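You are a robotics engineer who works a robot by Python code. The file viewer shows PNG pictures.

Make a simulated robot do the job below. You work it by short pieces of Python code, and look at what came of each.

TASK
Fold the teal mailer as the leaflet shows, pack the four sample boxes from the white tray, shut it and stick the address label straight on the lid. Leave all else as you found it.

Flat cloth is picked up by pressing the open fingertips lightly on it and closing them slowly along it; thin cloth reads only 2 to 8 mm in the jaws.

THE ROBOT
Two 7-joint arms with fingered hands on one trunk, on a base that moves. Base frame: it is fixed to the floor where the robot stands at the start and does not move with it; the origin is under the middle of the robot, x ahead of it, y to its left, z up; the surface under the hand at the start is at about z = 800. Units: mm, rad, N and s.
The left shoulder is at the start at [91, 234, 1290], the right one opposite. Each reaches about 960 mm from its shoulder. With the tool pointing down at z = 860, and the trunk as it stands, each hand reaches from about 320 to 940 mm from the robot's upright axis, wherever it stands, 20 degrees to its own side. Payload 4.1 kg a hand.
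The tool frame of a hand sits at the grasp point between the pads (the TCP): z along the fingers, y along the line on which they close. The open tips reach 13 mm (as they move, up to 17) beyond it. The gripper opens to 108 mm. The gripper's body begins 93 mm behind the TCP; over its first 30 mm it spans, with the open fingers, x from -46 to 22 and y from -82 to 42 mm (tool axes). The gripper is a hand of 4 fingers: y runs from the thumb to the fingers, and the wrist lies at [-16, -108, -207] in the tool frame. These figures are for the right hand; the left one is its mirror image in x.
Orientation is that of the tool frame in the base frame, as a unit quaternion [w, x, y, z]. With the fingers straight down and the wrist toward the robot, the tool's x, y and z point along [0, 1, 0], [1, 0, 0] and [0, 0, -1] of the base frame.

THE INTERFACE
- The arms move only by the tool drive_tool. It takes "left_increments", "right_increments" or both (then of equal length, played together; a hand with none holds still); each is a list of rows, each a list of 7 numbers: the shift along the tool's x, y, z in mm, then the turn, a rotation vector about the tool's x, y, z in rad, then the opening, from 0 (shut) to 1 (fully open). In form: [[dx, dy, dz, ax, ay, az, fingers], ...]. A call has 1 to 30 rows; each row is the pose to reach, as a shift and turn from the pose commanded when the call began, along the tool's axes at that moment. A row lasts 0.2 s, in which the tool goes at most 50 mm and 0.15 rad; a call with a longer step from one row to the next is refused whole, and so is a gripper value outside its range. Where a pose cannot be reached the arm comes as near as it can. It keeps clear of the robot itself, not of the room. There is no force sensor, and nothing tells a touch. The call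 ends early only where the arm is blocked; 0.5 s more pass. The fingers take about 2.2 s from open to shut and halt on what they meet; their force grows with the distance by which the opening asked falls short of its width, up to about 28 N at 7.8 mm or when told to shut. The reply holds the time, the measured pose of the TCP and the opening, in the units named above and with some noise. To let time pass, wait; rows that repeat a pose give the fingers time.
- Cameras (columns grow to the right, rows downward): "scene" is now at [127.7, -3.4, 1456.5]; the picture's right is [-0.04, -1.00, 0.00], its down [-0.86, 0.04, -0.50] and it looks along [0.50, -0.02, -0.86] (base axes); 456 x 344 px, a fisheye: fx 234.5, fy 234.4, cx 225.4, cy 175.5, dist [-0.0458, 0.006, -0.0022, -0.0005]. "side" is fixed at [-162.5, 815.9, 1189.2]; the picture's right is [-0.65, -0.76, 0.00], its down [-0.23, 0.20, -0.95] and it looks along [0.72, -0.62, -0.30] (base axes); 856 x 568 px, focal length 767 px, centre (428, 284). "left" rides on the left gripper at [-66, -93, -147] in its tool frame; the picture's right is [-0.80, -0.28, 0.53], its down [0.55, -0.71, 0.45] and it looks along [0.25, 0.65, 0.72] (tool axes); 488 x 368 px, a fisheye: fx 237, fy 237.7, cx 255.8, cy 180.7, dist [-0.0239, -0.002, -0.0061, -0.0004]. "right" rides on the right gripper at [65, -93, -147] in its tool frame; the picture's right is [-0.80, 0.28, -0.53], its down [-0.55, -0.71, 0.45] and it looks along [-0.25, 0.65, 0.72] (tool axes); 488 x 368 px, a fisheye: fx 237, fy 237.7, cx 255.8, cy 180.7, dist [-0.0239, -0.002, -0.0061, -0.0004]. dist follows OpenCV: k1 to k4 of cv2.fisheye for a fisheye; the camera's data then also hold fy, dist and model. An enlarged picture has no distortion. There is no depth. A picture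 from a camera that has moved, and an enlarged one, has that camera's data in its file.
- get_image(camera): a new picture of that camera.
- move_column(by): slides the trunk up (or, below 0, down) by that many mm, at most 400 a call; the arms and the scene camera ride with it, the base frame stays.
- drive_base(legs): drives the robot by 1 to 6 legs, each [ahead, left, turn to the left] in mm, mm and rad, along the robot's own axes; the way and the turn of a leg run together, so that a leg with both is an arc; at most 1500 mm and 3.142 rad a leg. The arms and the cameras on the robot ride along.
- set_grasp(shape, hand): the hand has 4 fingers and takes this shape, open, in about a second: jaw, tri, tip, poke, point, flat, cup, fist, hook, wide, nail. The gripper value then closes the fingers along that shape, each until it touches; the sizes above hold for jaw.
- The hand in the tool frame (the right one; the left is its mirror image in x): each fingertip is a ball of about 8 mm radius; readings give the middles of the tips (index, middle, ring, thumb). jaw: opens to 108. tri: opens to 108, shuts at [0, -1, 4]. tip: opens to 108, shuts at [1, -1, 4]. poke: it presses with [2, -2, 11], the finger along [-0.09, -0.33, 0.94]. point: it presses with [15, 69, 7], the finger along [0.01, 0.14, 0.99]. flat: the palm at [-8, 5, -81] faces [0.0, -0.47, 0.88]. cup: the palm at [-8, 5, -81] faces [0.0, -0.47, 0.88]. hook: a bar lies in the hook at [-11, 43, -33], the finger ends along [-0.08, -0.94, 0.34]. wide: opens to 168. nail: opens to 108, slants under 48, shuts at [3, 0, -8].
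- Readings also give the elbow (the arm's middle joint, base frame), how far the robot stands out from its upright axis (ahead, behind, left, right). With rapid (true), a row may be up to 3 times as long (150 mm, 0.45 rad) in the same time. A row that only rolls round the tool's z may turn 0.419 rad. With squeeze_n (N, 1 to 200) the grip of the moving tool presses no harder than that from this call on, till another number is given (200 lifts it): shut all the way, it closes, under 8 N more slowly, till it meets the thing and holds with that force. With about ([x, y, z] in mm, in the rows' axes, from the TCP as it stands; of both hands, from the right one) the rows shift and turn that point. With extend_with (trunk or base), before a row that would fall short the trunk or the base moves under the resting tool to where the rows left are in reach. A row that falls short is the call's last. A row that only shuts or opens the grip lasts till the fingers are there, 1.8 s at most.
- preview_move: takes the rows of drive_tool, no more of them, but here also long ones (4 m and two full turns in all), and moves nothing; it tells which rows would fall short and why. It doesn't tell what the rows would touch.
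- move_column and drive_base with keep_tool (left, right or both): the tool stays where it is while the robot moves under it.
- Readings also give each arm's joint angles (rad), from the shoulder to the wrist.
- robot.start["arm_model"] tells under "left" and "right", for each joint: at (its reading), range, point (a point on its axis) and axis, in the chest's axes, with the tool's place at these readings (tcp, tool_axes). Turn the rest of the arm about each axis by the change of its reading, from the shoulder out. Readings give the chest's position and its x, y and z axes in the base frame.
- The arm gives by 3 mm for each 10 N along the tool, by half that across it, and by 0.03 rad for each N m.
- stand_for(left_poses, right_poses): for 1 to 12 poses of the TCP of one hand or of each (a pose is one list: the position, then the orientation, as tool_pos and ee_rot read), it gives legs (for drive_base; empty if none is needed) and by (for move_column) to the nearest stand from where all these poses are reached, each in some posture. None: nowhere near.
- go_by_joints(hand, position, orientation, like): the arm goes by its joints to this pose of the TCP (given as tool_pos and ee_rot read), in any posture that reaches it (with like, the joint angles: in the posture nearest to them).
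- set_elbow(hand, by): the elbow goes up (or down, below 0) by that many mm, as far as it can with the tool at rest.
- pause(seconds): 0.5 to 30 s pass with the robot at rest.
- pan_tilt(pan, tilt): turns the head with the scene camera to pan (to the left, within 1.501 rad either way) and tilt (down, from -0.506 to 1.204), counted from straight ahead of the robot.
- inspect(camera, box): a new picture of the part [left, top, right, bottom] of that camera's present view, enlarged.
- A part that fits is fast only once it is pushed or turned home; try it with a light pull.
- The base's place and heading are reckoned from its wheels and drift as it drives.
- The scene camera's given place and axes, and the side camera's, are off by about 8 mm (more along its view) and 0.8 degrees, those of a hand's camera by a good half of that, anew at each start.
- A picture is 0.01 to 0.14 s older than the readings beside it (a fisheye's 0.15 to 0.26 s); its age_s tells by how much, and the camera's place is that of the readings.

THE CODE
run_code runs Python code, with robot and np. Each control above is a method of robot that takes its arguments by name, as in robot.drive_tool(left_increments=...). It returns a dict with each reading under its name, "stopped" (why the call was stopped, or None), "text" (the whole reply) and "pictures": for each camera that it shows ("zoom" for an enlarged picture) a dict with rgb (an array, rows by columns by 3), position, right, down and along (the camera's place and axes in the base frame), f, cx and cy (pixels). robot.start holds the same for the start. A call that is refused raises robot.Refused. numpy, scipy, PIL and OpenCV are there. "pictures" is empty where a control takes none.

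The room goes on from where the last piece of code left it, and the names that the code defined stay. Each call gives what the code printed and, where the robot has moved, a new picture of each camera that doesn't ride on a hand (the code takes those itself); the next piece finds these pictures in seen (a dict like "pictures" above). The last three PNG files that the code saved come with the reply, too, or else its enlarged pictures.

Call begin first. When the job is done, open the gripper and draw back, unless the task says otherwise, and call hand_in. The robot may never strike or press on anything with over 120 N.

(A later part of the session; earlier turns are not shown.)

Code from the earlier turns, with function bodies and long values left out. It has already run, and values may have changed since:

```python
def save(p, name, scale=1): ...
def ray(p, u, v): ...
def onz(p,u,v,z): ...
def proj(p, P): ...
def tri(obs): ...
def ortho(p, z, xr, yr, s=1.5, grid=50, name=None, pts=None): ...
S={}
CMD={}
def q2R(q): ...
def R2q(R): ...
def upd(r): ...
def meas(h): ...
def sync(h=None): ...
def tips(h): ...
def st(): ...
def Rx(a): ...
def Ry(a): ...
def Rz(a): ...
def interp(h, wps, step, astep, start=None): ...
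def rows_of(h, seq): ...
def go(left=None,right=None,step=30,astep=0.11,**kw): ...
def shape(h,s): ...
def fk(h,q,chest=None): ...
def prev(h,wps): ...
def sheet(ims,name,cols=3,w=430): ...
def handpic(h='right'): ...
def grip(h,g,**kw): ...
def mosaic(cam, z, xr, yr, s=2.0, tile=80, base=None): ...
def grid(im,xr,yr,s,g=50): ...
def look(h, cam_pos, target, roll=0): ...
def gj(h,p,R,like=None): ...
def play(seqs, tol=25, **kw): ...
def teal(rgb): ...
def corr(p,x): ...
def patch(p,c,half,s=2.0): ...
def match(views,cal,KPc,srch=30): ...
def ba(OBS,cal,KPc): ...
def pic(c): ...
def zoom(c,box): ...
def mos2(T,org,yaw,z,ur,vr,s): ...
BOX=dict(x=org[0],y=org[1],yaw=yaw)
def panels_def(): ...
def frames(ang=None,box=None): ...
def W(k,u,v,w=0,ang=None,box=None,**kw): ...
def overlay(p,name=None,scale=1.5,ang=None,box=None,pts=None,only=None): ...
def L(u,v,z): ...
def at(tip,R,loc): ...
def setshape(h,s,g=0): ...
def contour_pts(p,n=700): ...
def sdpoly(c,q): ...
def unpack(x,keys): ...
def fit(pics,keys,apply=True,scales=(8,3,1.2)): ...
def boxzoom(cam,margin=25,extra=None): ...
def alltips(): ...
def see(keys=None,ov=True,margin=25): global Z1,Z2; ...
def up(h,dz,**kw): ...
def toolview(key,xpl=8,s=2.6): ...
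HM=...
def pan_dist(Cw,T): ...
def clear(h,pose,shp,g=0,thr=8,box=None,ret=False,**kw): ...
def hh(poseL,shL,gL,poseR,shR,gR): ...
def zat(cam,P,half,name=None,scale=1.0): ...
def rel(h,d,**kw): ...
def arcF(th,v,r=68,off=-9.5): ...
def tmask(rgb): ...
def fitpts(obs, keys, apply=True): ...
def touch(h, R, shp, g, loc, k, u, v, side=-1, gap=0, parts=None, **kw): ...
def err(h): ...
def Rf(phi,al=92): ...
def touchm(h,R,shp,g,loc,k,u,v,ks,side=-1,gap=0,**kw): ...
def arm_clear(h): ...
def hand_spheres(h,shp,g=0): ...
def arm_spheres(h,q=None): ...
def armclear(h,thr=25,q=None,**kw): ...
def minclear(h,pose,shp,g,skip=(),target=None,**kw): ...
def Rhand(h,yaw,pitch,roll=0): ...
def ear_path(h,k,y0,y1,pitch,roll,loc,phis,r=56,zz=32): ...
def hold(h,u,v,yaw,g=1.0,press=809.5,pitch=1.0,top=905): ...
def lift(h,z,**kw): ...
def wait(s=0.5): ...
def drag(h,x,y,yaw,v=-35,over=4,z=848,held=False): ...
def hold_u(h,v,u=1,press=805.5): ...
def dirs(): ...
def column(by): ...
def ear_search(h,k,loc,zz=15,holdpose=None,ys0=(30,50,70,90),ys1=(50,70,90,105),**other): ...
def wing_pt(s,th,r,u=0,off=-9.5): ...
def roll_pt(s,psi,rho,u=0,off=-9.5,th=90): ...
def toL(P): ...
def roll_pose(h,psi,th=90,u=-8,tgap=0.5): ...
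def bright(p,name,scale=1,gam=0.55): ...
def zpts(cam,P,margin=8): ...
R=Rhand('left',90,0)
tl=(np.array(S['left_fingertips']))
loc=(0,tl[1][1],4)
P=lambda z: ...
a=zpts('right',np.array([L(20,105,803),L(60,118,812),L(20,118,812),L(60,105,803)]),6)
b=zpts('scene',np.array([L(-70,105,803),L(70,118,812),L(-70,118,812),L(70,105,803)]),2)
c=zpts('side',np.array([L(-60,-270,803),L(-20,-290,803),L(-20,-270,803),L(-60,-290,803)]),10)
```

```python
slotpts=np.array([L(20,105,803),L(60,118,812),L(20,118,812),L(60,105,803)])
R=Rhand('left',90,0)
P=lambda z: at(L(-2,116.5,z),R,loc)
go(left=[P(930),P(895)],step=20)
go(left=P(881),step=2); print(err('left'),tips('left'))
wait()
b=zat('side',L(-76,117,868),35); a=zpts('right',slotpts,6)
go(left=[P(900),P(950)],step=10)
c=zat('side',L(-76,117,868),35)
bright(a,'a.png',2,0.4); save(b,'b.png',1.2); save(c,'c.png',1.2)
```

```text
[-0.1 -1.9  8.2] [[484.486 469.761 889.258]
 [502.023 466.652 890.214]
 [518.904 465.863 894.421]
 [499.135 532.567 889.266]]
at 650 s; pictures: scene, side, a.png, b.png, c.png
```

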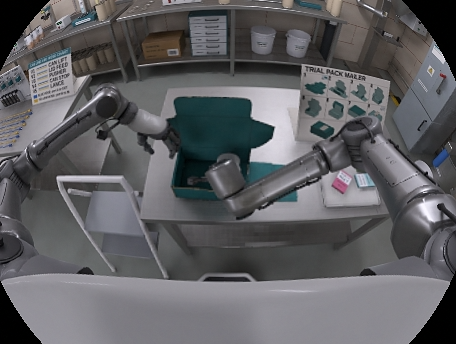

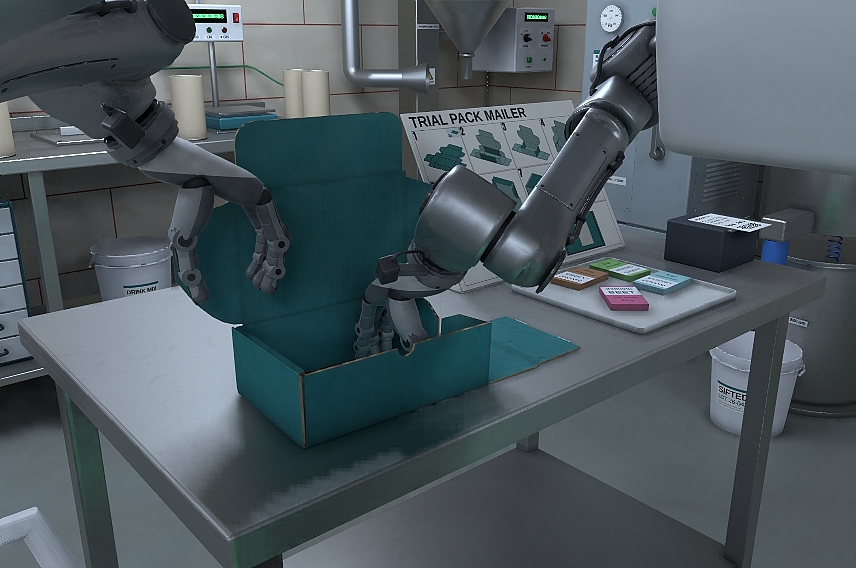

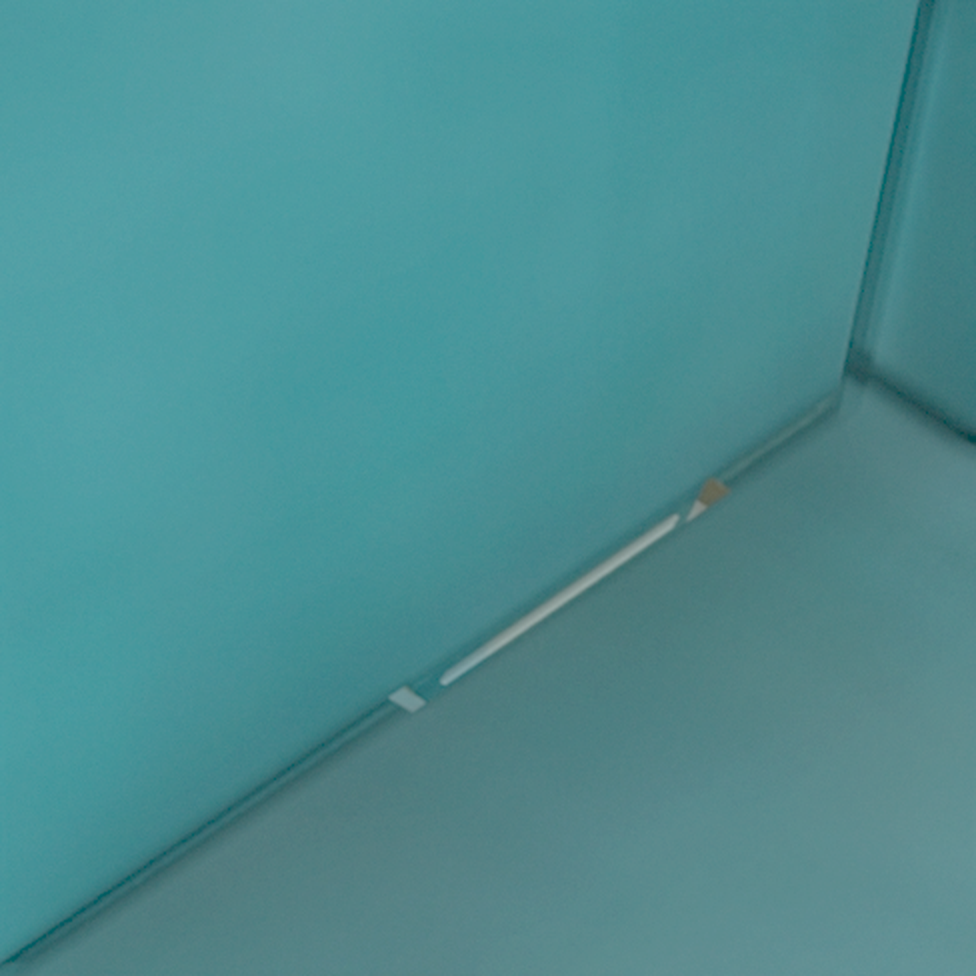

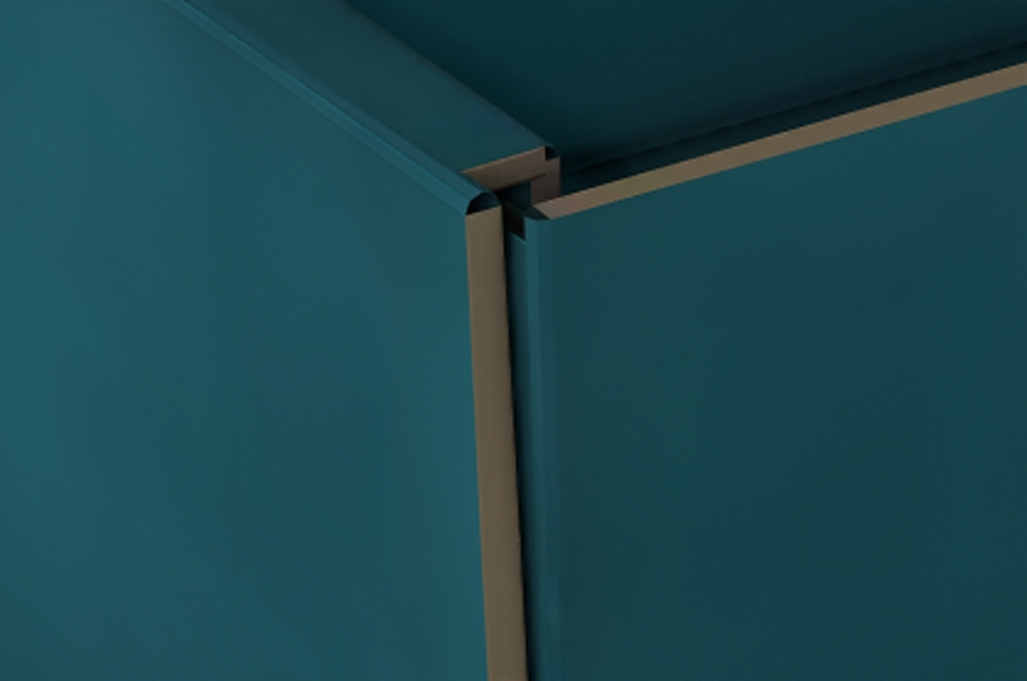

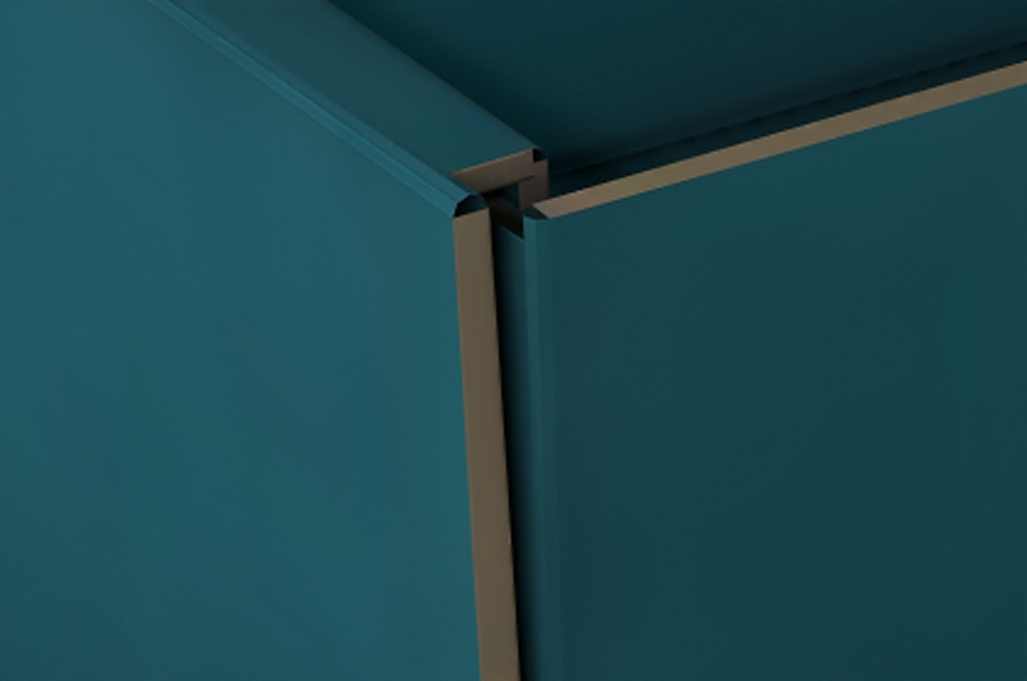

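```python
go(right=(L(-6,-40,824),Rhand('right',0,1.5)),step=5); grip('right',0.75)
go(right=[(L(-12,-40,850),Rhand('right',0,1.5)),(L(-14,-40,915),Rhand('right',0,1.5))],step=15)
go(right=(L(-60,-250,950),Rhand('right',50,-10)),step=30)
see(['x','y','yaw','B','lid'])
st()
print(HM.keys())
```

```text
{'x': 483.4, 'y': 352.7, 'yaw': -3.5, 'B': 89.6, 'lid': 1.8} inl 0.48 out 0.11
left jaw p [493.3 500.  955.3] err [-0.9 -1.3  1.3] rot err [-0.004  0.002 -0.003] gap 48.3 q [ 0.66  1.02 -0.77  2.05  1.6  -1.16 -0.71] elb [ 259.  837. 1164.]
right jaw p [410.1 106.1 951.2] err [-0.3 -1.3  1.2] rot err [ 0.003 -0.004 -0.002] gap 82.4 q [ 1.04  1.42 -1.92  2.32 -0.4  -0.44  1.62] elb [ 218. -278. 1313.]
t 656.7 stopped None
dict_keys([('jaw', 1), ('jaw', 0.3), ('jaw', 0), ('point', 0), ('poke', 0), ('flat', 0), ('tip', 1), ('tip', 0.3), ('tip', 0), ('nail', 0.5)])
at 657 s; pictures: scene, side, a.png, b.png
```

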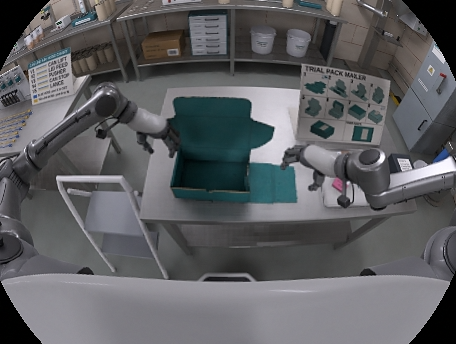

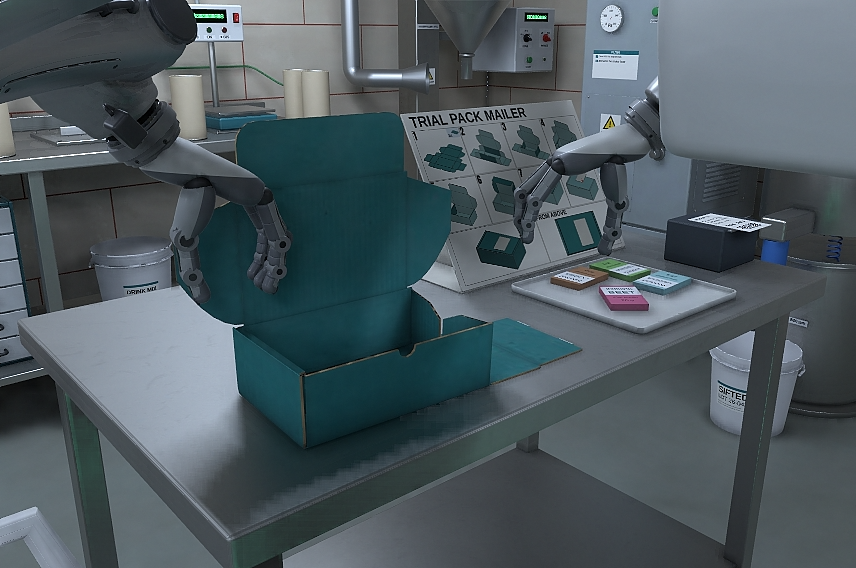

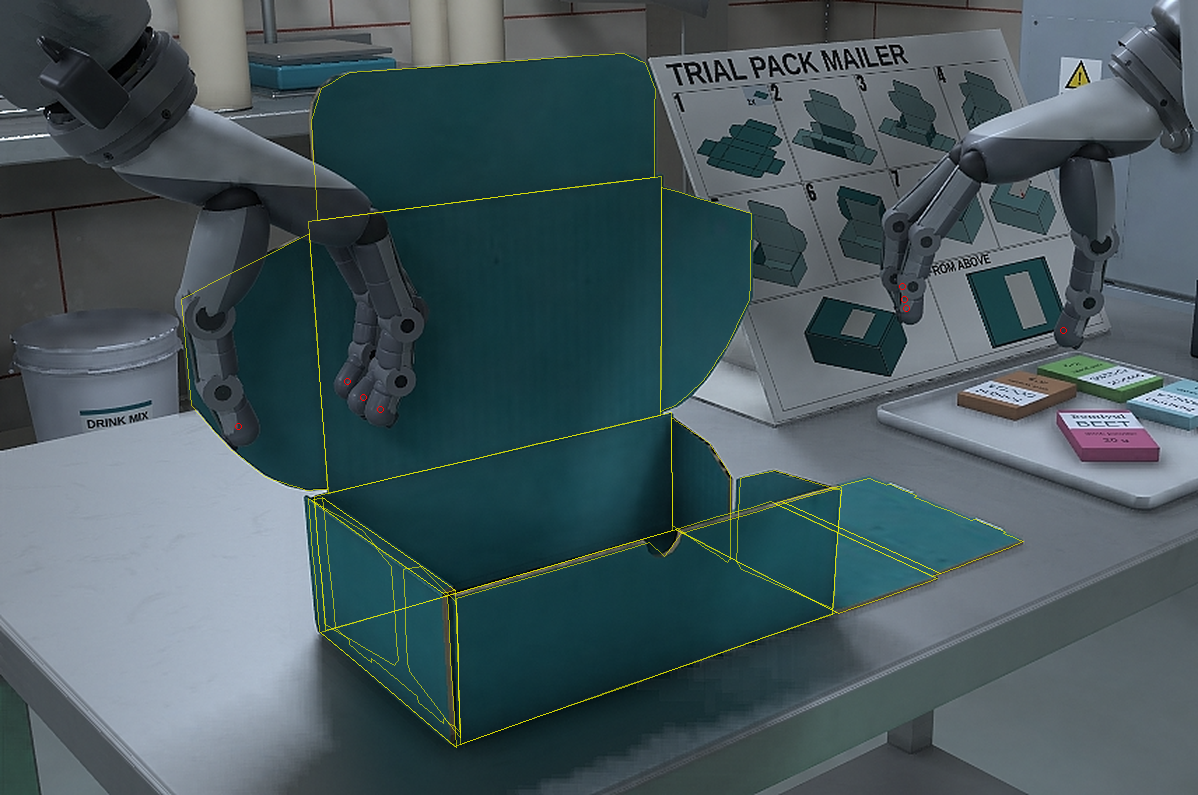

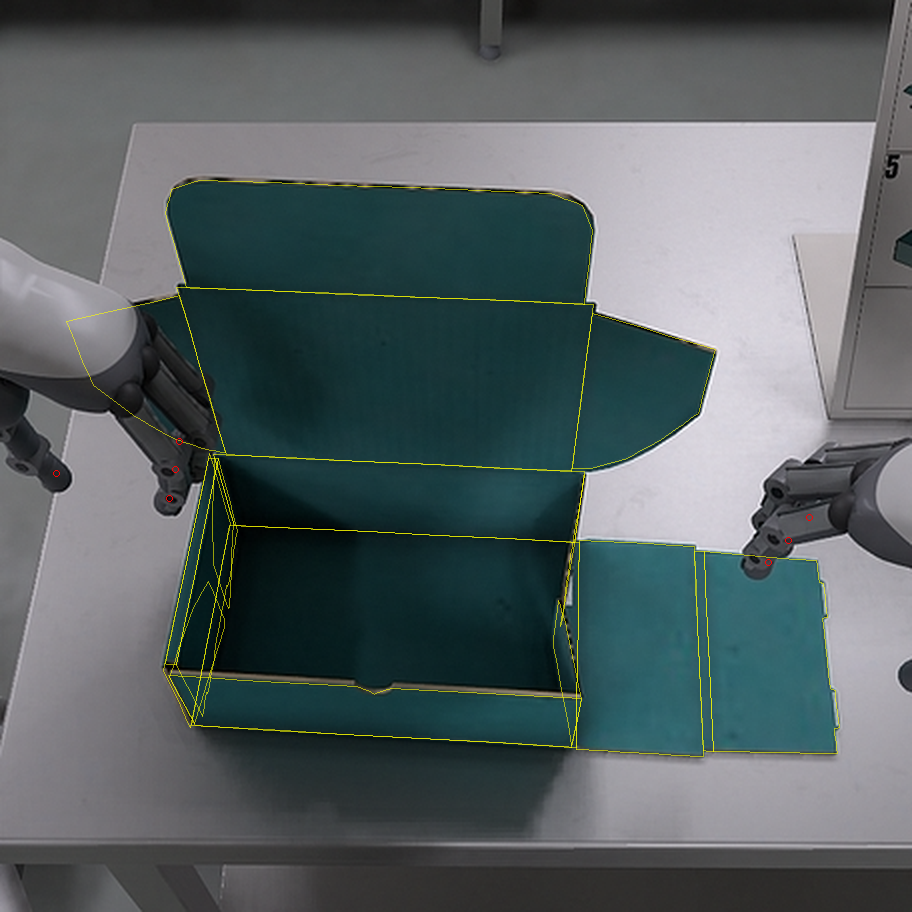

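```python
BOX.update(x=484.5,y=353.2,yaw=-3.5)
print(HM[('nail',0.5)])
nr=setshape('right','nail',0.5); print(nr)
Rw=Rhand('right',85,-28)
path=[at(L(-12,-300,860),Rw,nr[3]),at(L(-12,-300,812),Rw,nr[3]),at(L(-12,-269,812),Rw,nr[3])]+[at(wing_pt(-1,th,148,-12),Rw,nr[3]) for th in range(10,91,10)]+[at(roll_pt(-1,psi,62,-12),Rw,nr[3]) for psi in (20,40,60)]
for P,th,psi in zip(path,[3.5,3.5,3.5]+list(range(10,91,10))+[90]*3,[0]*12+[20,40,60]):
    C,r,n=hand_spheres('right','nail',0.5); Cw=C@P[1].T+P[0]
    print(th,psi,P[0].round(0),clear('right',P,'nail',0.5,thr=6,sR=th,bR=psi/2,iR=psi/2),'tray',(Cw[Cw[:,1]-r<-20][:,2]-r[Cw[:,1]-r<-20]).min().round(0) if (Cw[:,1]-r<-20).any() else None, hh((L(1,40,815),Rhand('left',0,1.5)),'jaw',1,P,'nail',0.5))
r=prev('right',path)
```

```text
{'i': [(5, 55, -43), (2, 47, -17), (0, 35, -5)], 'm': [(-10, 33, -33), (-10, 3, -33), (-9, -4, -51)], 'r': [(-28, 28, -37), (-27, -1, -39), (-27, -7, -59)], 't': [(2, -47, -54), (0, -56, -22), (-2, -35, -7)]}
[[ -0.4  34.2  -5. ]
 [ -9.5  -3.9 -51.1]
 [-26.9  -7.4 -59.9]
 [ -1.6 -34.8  -6. ]]
3.5 0 [458.  88. 871.] {} tray 935.0 (199, 'cam', 'i1')
3.5 0 [458.  88. 823.] {'table': {'ttip': 5, 't2': 5}} tray 887.0 (211, 'cam', 'i1')
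3.5 0 [459. 119. 823.] {'iR': {'ttip': -7, 't2': -7}, 'table': {'ttip': 5, 't2': 5}} tray 887.0 (184, 'cam', 'i1')
10 0 [460. 119. 828.] {'iR': {'t1': 5, 'ttip': -1, 't2': -1}} tray 892.0 (182, 'cam', 'i1')
20 0 [460. 125. 854.] {'iR': {'ttip': -1, 't2': 0}} tray 918.0 (169, 'cam', 'i1')
30 0 [460. 134. 878.] {'iR': {'ttip': 0, 't2': 2}} tray 942.0 (156, 'cam', 'i1')
40 0 [461. 147. 900.] {'iR': {'ttip': 0, 't2': 3}} tray 967.0 (142, 'cam', 'i1')
50 0 [462. 164. 919.] {'iR': {'ttip': 0, 't2': 4}} tray 989.0 (126, 'cam', 'i1')
60 0 [463. 184. 935.] {'iR': {'ttip': 0, 't2': 5}} tray 1005.0 (109, 'cam', 'i2')
70 0 [465. 207. 948.] {'iR': {'ttip': 0, 't2': 6}} tray 1022.0 (92, 'cam', 'i2')
80 0 [466. 232. 956.] {'iR': {'ttip': 1}} tray None (77, 'cam', 'i2')
90 0 [468. 257. 960.] {'iR': {'ttip': 1}} tray None (65, 'cam', 'i2')
90 20 [469. 280. 958.] {'iR': {'ttip': 1}} tray None (57, 'cam', 'i2')
90 40 [471. 301. 950.] {'iR': {'ttip': 1}} tray None (48, 'palm', 'itip')
90 60 [472. 319. 935.] {'iR': {'ttip': 1, 't2': 5}} tray None (26, 'palm', 'itip')
every row is in reach
right fingertips at the last pose, as now bent (base frame): [[475.0, 346.0, 955.0], [477.0, 290.0, 978.0], [493.0, 281.0, 985.0], [468.0, 285.0, 924.0]]
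at 661 s; pictures: scene, side
```

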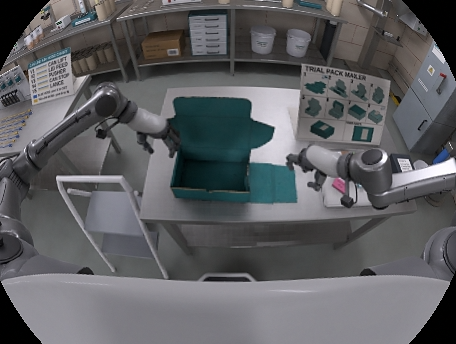

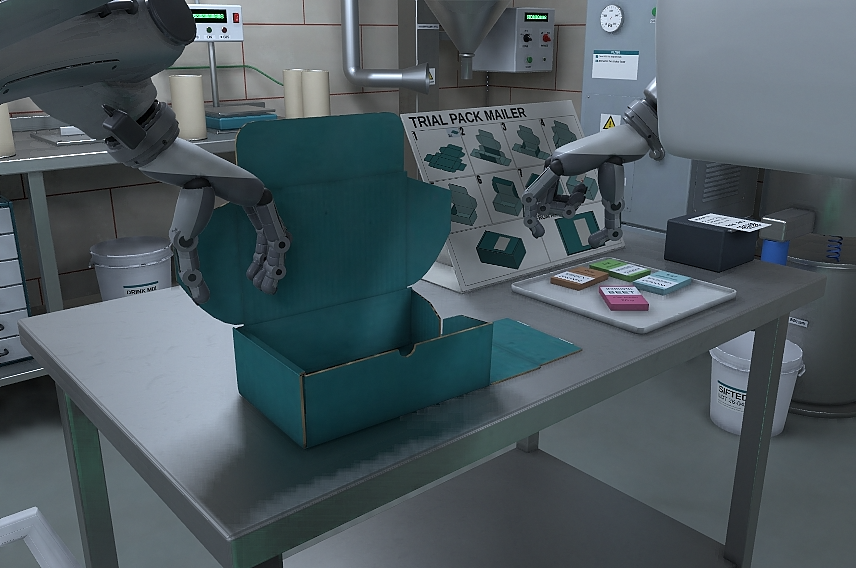

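```python
Rl=Rhand('left',90,0)
Pp=(L(-6,117.75,848),Rl)
print(clear('left',Pp,'jaw',0.45,thr=10))
go(left=[(L(-6,117.75,930),Rl,0.45),(Pp[0],Rl,0.45)],right=[(CMD['right'][0],Rw),at(L(-12,-312,880),Rw,nr[3])],step=20)
grip('left',0); wait(); st()
def tilt(a,dz=0):
    Rt=Rz(BOX['yaw'])@Rx(-a)@Rz(-BOX['yaw']); c=L(0,122.5,800)
    return (c+Rt@(Pp[0]-c)+[0,0,dz],Rt@Rl)
go(left=[tilt(a,-1) for a in (2,4,6)],step=3); wait()
see(ov=True); print(err('left'))
```

```text
{}
left jaw p [483.8 469.6 849. ] err [-1.9 -1.5  1. ] rot err [-0.004  0.    -0.009] gap 2.7 q [ 0.57  0.87 -0.89  1.92  1.42 -1.05 -0.78] elb [ 250.  807. 1106.]
right nail p [456.4  76.7 890.1] err [-0.5  0.8 -0.9] rot err [ 0.003 -0.004 -0.003] gap 53.2 q [ 0.41  1.15 -1.05  1.61 -0.5   0.74  1.18] elb [ 168. -258. 1160.]
t 667.1 stopped None
[-1.1  1.   2.6]
at 669 s; pictures: scene, side, a.png, b.png
```

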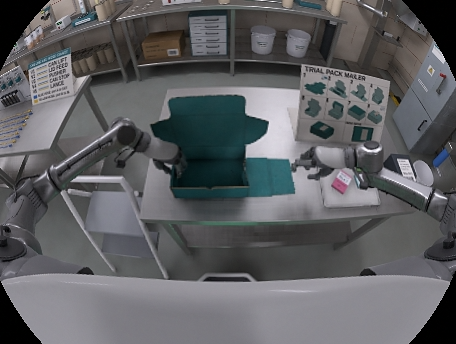

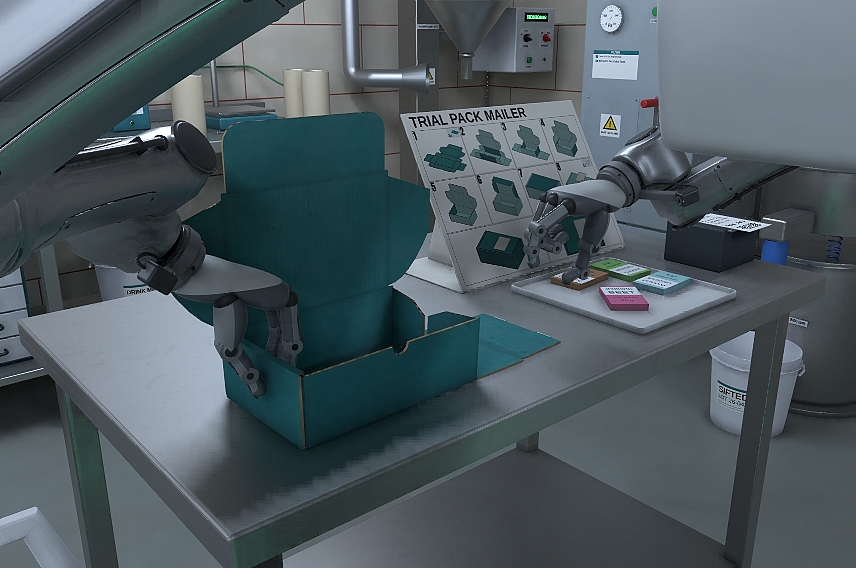

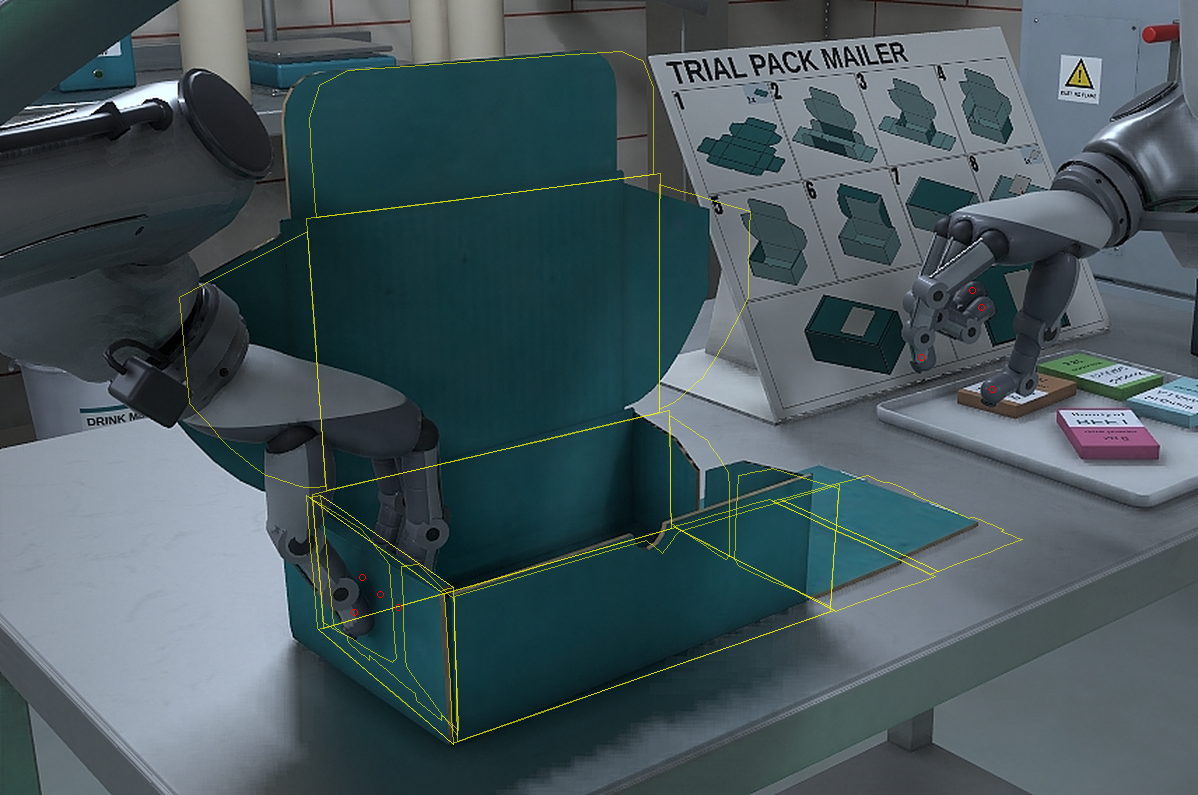

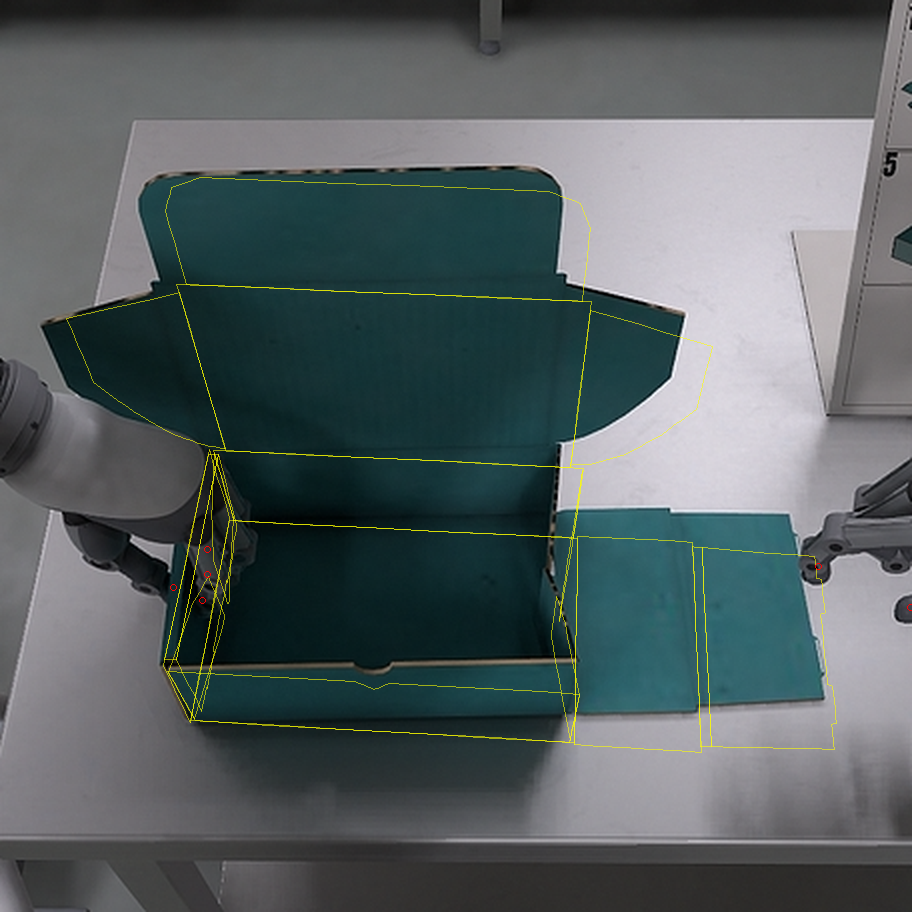

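```python
print(S['left_fingertips'])
go(left=tilt(2,0),step=3)
grip('left',0.45); wait()
go(left=(L(-6,122,935),Rl),step=15)
go(left=(L(-90,60,960),Rhand('left',20,0)),step=25)
BOX.update(x=495,y=360,yaw=2)
see(['x','y','yaw','B','lid'])
tl=setshape('left','tip',0.35); print(tl, HM[('tip',0.3)],HM[('tip',0)])
```

```text
[[-7.8, 7.9, 3.8], [11.2, 7.5, 3.4], [27.7, 6.2, -0.5], [0.3, -11.7, 1.6]]
{'x': 504.4, 'y': 359.0, 'yaw': 6.0, 'B': 87.8, 'lid': 4.4} inl 0.47 out 0.12
[[ -0.3  27.3   4.9]
 [  9.8  -4.2 -51.3]
 [ 26.7  -7.  -59.9]
 [  2.  -26.8   3.4]] {'i': [(5, 39, -36), (2, 32, -11), (0, 23, 4)], 'm': [(-10, 33, -33), (-10, 3, -33), (-9, -4, -51)], 'r': [(-28, 28, -37), (-27, -1, -39), (-27, -7, -59)], 't': [(2, -45, -54), (0, -36, -19), (-2, -24, 3)]} {'i': [(5, 27, -34), (3, 16, -10), (2, 7, 4)], 'm': [(-10, 33, -33), (-10, 3, -33), (-9, -4, -51)], 'r': [(-28, 28, -37), (-27, -1, -39), (-27, -7, -59)], 't': [(2, -38, -52), (1, -22, -19), (1, -8, 3)]}
at 680 s; pictures: scene, side, a.png, b.png
```

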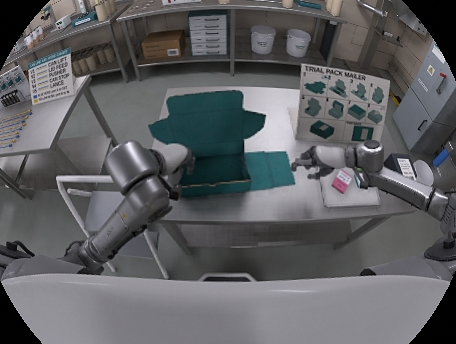

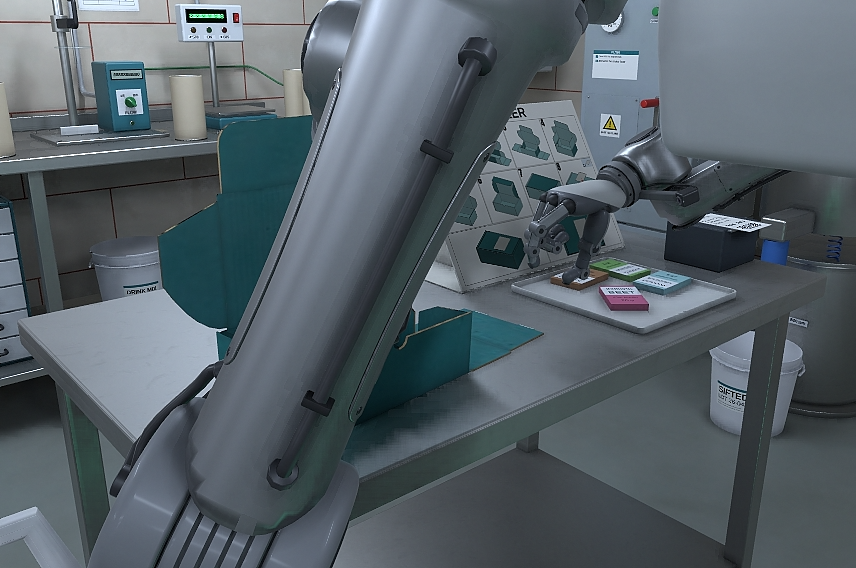

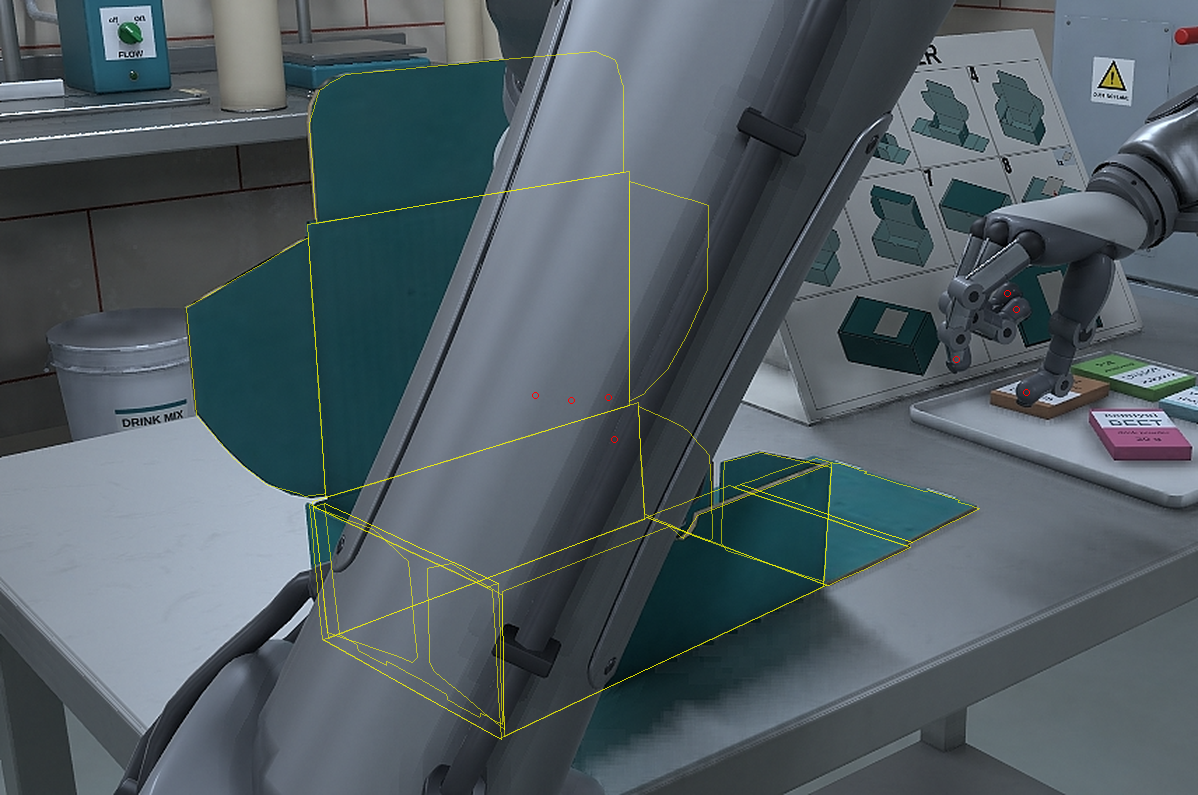

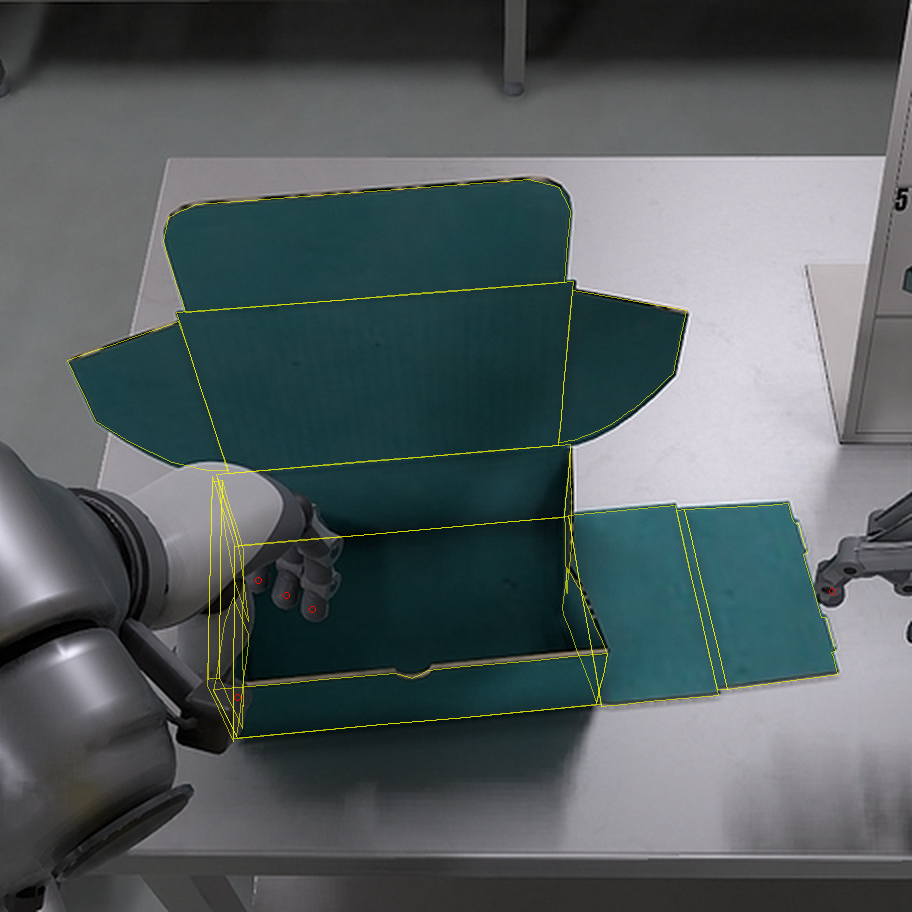

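```python
st()
r=upd(robot.set_elbow(hand='left',by=250)); st()
b0=dict(BOX); BOX.update(x=462,y=378,yaw=-30)
Rw=Rhand('right',85,-28)
path=[at(L(-12,-305,860),Rw,nr[3]),at(L(-12,-305,788),Rw,nr[3]),at(L(-12,-269,788),Rw,nr[3])]+[at(wing_pt(-1,th,148,-12),Rw,nr[3]) for th in range(10,91,10)]+[at(roll_pt(-1,psi,62,-12),Rw,nr[3]) for psi in (20,40,60)]
for P,th,psi in zip(path,[0,0,0]+list(range(10,91,10))+[90]*3,[0]*12+[20,40,60]):
    print(th,psi,P[0].round(0),clear('right',P,'nail',0.5,thr=12,sR=th,bR=psi/2,iR=psi/2), hh((L(1,40,815),Rhand('left',0,1.5)),'jaw',1,P,'nail',0.5))
r=prev('right',path)
r=prev('right',[path[-1]]+[roll_pose('right',psi)[0] for psi in range(20,181,20)])
r=prev('left',[(L(-14,40,905),Rhand('left',0,1.5)),(L(1,40,810),Rhand('left',0,1.5))])
BOX.update(b0)
```

```text
left tip p [397.5 418.3 961.3] err [-0.8 -0.3  1.3] rot err [-0.006  0.001 -0.008] gap 37.0 q [ 0.17  0.44 -0.74  2.52  0.14 -1.73  0.58] elb [134. 686. 961.]
right nail p [455.4  77.2 890.6] err [-1.5  1.3 -0.4] rot err [ 0.003 -0.004 -0.003] gap 53.2 q [ 0.41  1.16 -1.05  1.62 -0.5   0.74  1.18] elb [ 172. -262. 1159.]
t 679.9 stopped None
left tip p [397.5 418.3 961.3] err [-0.8 -0.3  1.3] rot err [-0.006  0.001 -0.008] gap 37.0 q [ 0.17  0.44 -0.74  2.52  0.14 -1.73  0.58] elb [134. 686. 961.]
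right nail p [455.4  77.2 890.6] err [-1.5  1.3 -0.4] rot err [ 0.003 -0.004 -0.003] gap 53.2 q [ 0.41  1.16 -1.05  1.62 -0.5   0.74  1.18] elb [ 172. -262. 1159.]
t 680.3 stopped None
0 0 [317. 148. 871.] {} (204, 'cam', 'i1')
0 0 [317. 148. 799.] {'iR': {'itip': 10}} (225, 'cam', 'i1')
0 0 [335. 179. 799.] {'sR': {'itip': 11}, 'bR': {'itip': 10}, 'iR': {'t1': 3, 'itip': 10, 'ttip': 3, 't2': 0}, 'table': {'itip': 12, 'ttip': 12}} (195, 'cam', 'i1')
10 0 [335. 180. 828.] {'iR': {'t1': 5, 'ttip': -1, 't2': -1}} (182, 'cam', 'i1')
20 0 [338. 184. 854.] {'iR': {'t1': 7, 'ttip': -1, 't2': 0}} (169, 'cam', 'i1')
30 0 [343. 192. 878.] {'iR': {'t1': 10, 'ttip': 0, 't2': 2}} (156, 'cam', 'i1')
40 0 [349. 204. 900.] {'iR': {'ttip': 0, 't2': 3}} (142, 'cam', 'i1')
50 0 [358. 219. 919.] {'iR': {'ttip': 0, 't2': 4}} (126, 'cam', 'i1')
60 0 [368. 236. 935.] {'iR': {'ttip': 0, 't2': 5}} (109, 'cam', 'i2')
70 0 [379. 256. 948.] {'iR': {'ttip': 0, 't2': 6}} (92, 'cam', 'i2')
80 0 [392. 277. 956.] {'iR': {'ttip': 1, 't2': 6}} (77, 'cam', 'i2')
90 0 [404. 299. 960.] {'iR': {'ttip': 1, 't2': 7}} (65, 'cam', 'i2')
90 20 [416. 319. 958.] {'iR': {'ttip': 1, 't2': 7}} (57, 'cam', 'i2')
90 40 [426. 338. 950.] {'iR': {'ttip': 1, 't2': 6}} (48, 'palm', 'itip')
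90 60 [435. 353. 935.] {'iR': {'ttip': 1, 't2': 5}} (26, 'palm', 'itip')
every row is in reach
right fingertips at the last pose, as now bent (base frame): [[450.0, 376.0, 955.0], [427.0, 325.0, 978.0], [437.0, 310.0, 984.0], [417.0, 324.0, 924.0]]
every row is in reach
right fingertips at the last pose, as now bent (base frame): [[412.0, 308.0, 847.0], [398.0, 264.0, 886.0], [410.0, 251.0, 894.0], [379.0, 248.0, 836.0]]
every row is in reach
left fingertips at the last pose, as now bent (base frame): [[504.0, 398.0, 806.0], [483.0, 421.0, 862.0], [490.0, 438.0, 872.0], [458.0, 427.0, 809.0]]
at 680 s; pictures: scene, side
```

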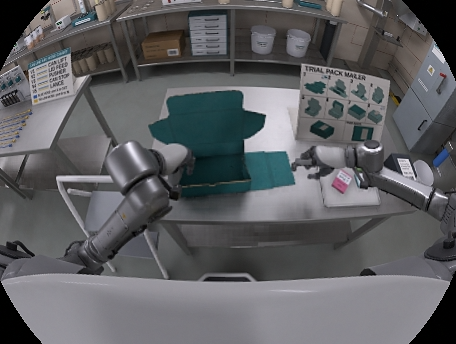

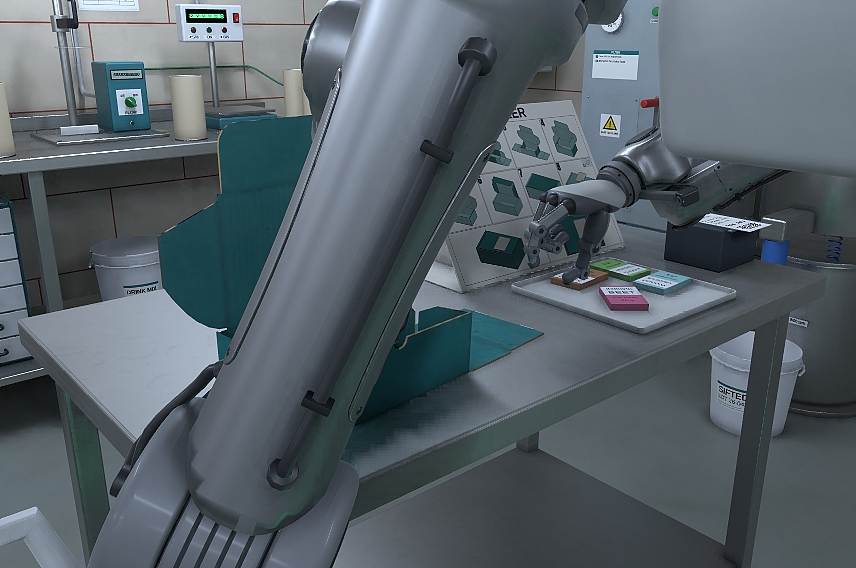

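```python
go(right=(CMD['right'][0]+[-60,-40,90],Rhand('right',50,-20)),step=30)
column(80)
tl=setshape('left','jaw',0.4)
drag('left',464,378,-30,v=25,over=8)
go(left=(L(-30,60,960),Rhand('left',0,0)),step=25)
see(['x','y','yaw']); st()
```

```text
col err [-1.1 -1.7  1.5] [-0.5 -0.7 -2.6]
{'x': 464.3, 'y': 385.3, 'yaw': -23.8} inl 0.39 out 0.08
left jaw p [467.5 444.6 962.8] err [-0.5 -0.4  2.8] rot err [-0.004  0.002 -0.004] gap 48.8 q [ 0.3   0.74 -0.87  2.23  0.32 -1.22  0.66] elb [ 175.  778. 1110.]
right nail p [394.5  34.5 979.4] err [-2.4 -1.4 -1.6] rot err [ 0.003 -0.005 -0.001] gap 53.2 q [ 0.06  1.37 -0.91  2.03 -0.47  0.16  1.27] elb [  73. -298. 1288.]
t 703.0 stopped None
at 703 s; pictures: scene, side, a.png, b.png
```

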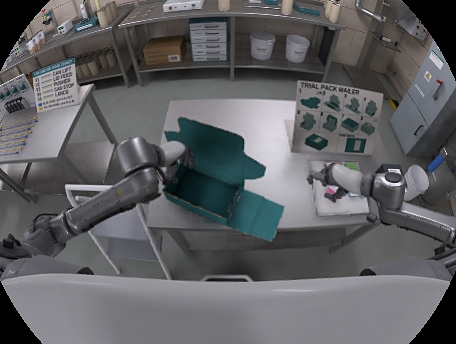

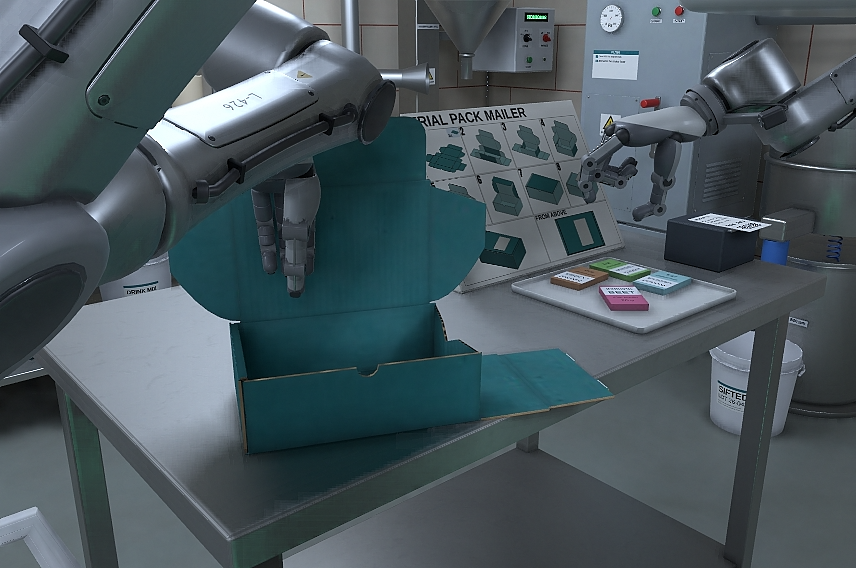

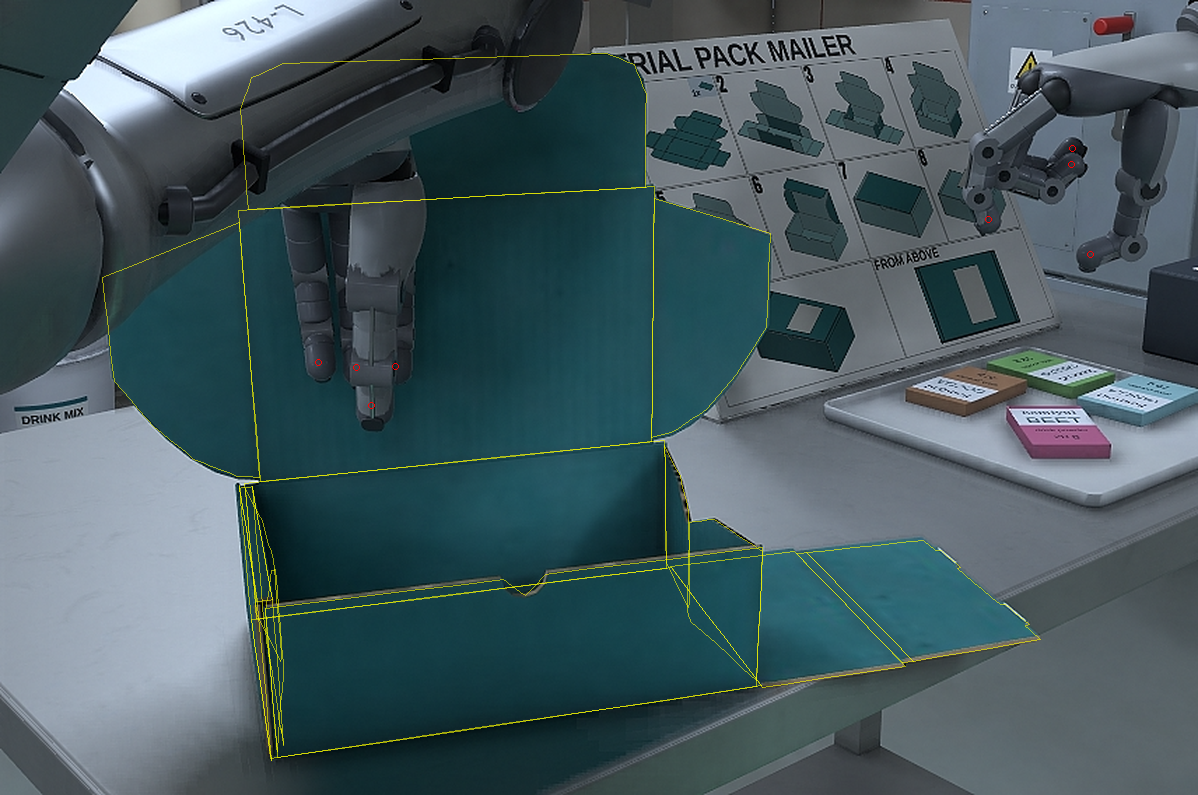

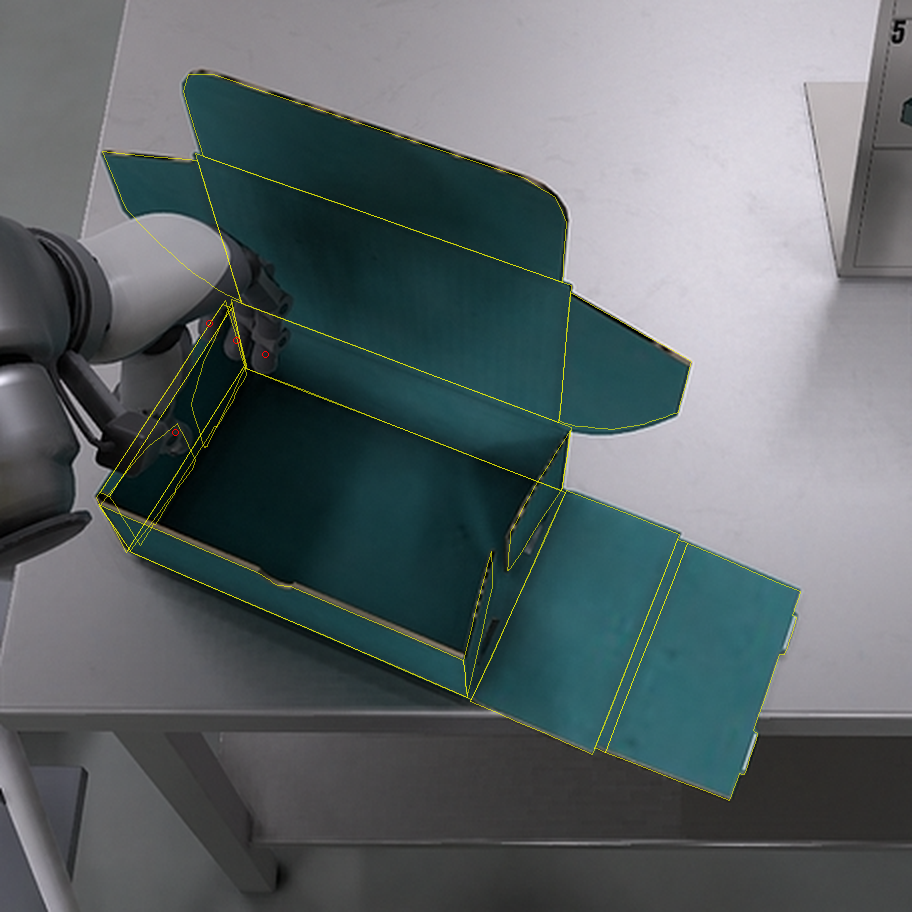

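```python
hold_u('left',40,press=806.5)
Rw=Rhand('right',85,-28)
uu=lambda th: np.interp(th,[0,10,50],[-46,-46,-25])
pre=[at(L(-50,-312,860),Rw,nr[3]),at(L(-50,-312,789),Rw,nr[3]),at(L(-46,-269,789),Rw,nr[3])]
for P in pre: print(clear('right',P,'nail',0.5,thr=12))
go(right=pre[0],step=30); go(right=pre[1],step=15); go(right=pre[2],step=8); wait()
see(['x','y','yaw']); st(); print(armclear('left'),armclear('right'))
```

```text
hold err [-1.8 -2.   7.2] [809.9 810.3 813.5 810.6] {}
{}
{'iR': {'itip': 11}}
{'sR': {'itip': 12}, 'bR': {'itip': 11}, 'iR': {'t1': 0, 'itip': 11, 'ttip': 2, 't2': -1}}
{'x': 466.6, 'y': 384.9, 'yaw': -24.2} inl 0.39 out 0.11
left jaw p [479.3 419.9 814.1] err [-2.1 -1.6  7.6] rot err [-0.018 -0.031 -0.014] gap 102.7 q [ 0.22  0.53 -0.95  1.78  0.06 -0.93  0.72] elb [ 144.  714. 1057.]
right nail p [327.6 186.5 798.7] err [-0.8 -1.5 -1.3] rot err [ 0.    -0.006 -0.001] gap 53.2 q [-0.11  0.74 -0.92  1.64 -0.64  0.26  0.91] elb [  17. -170. 1089.]
t 713.9 stopped None
{} {}
at 714 s; pictures: scene, side, a.png, b.png
```

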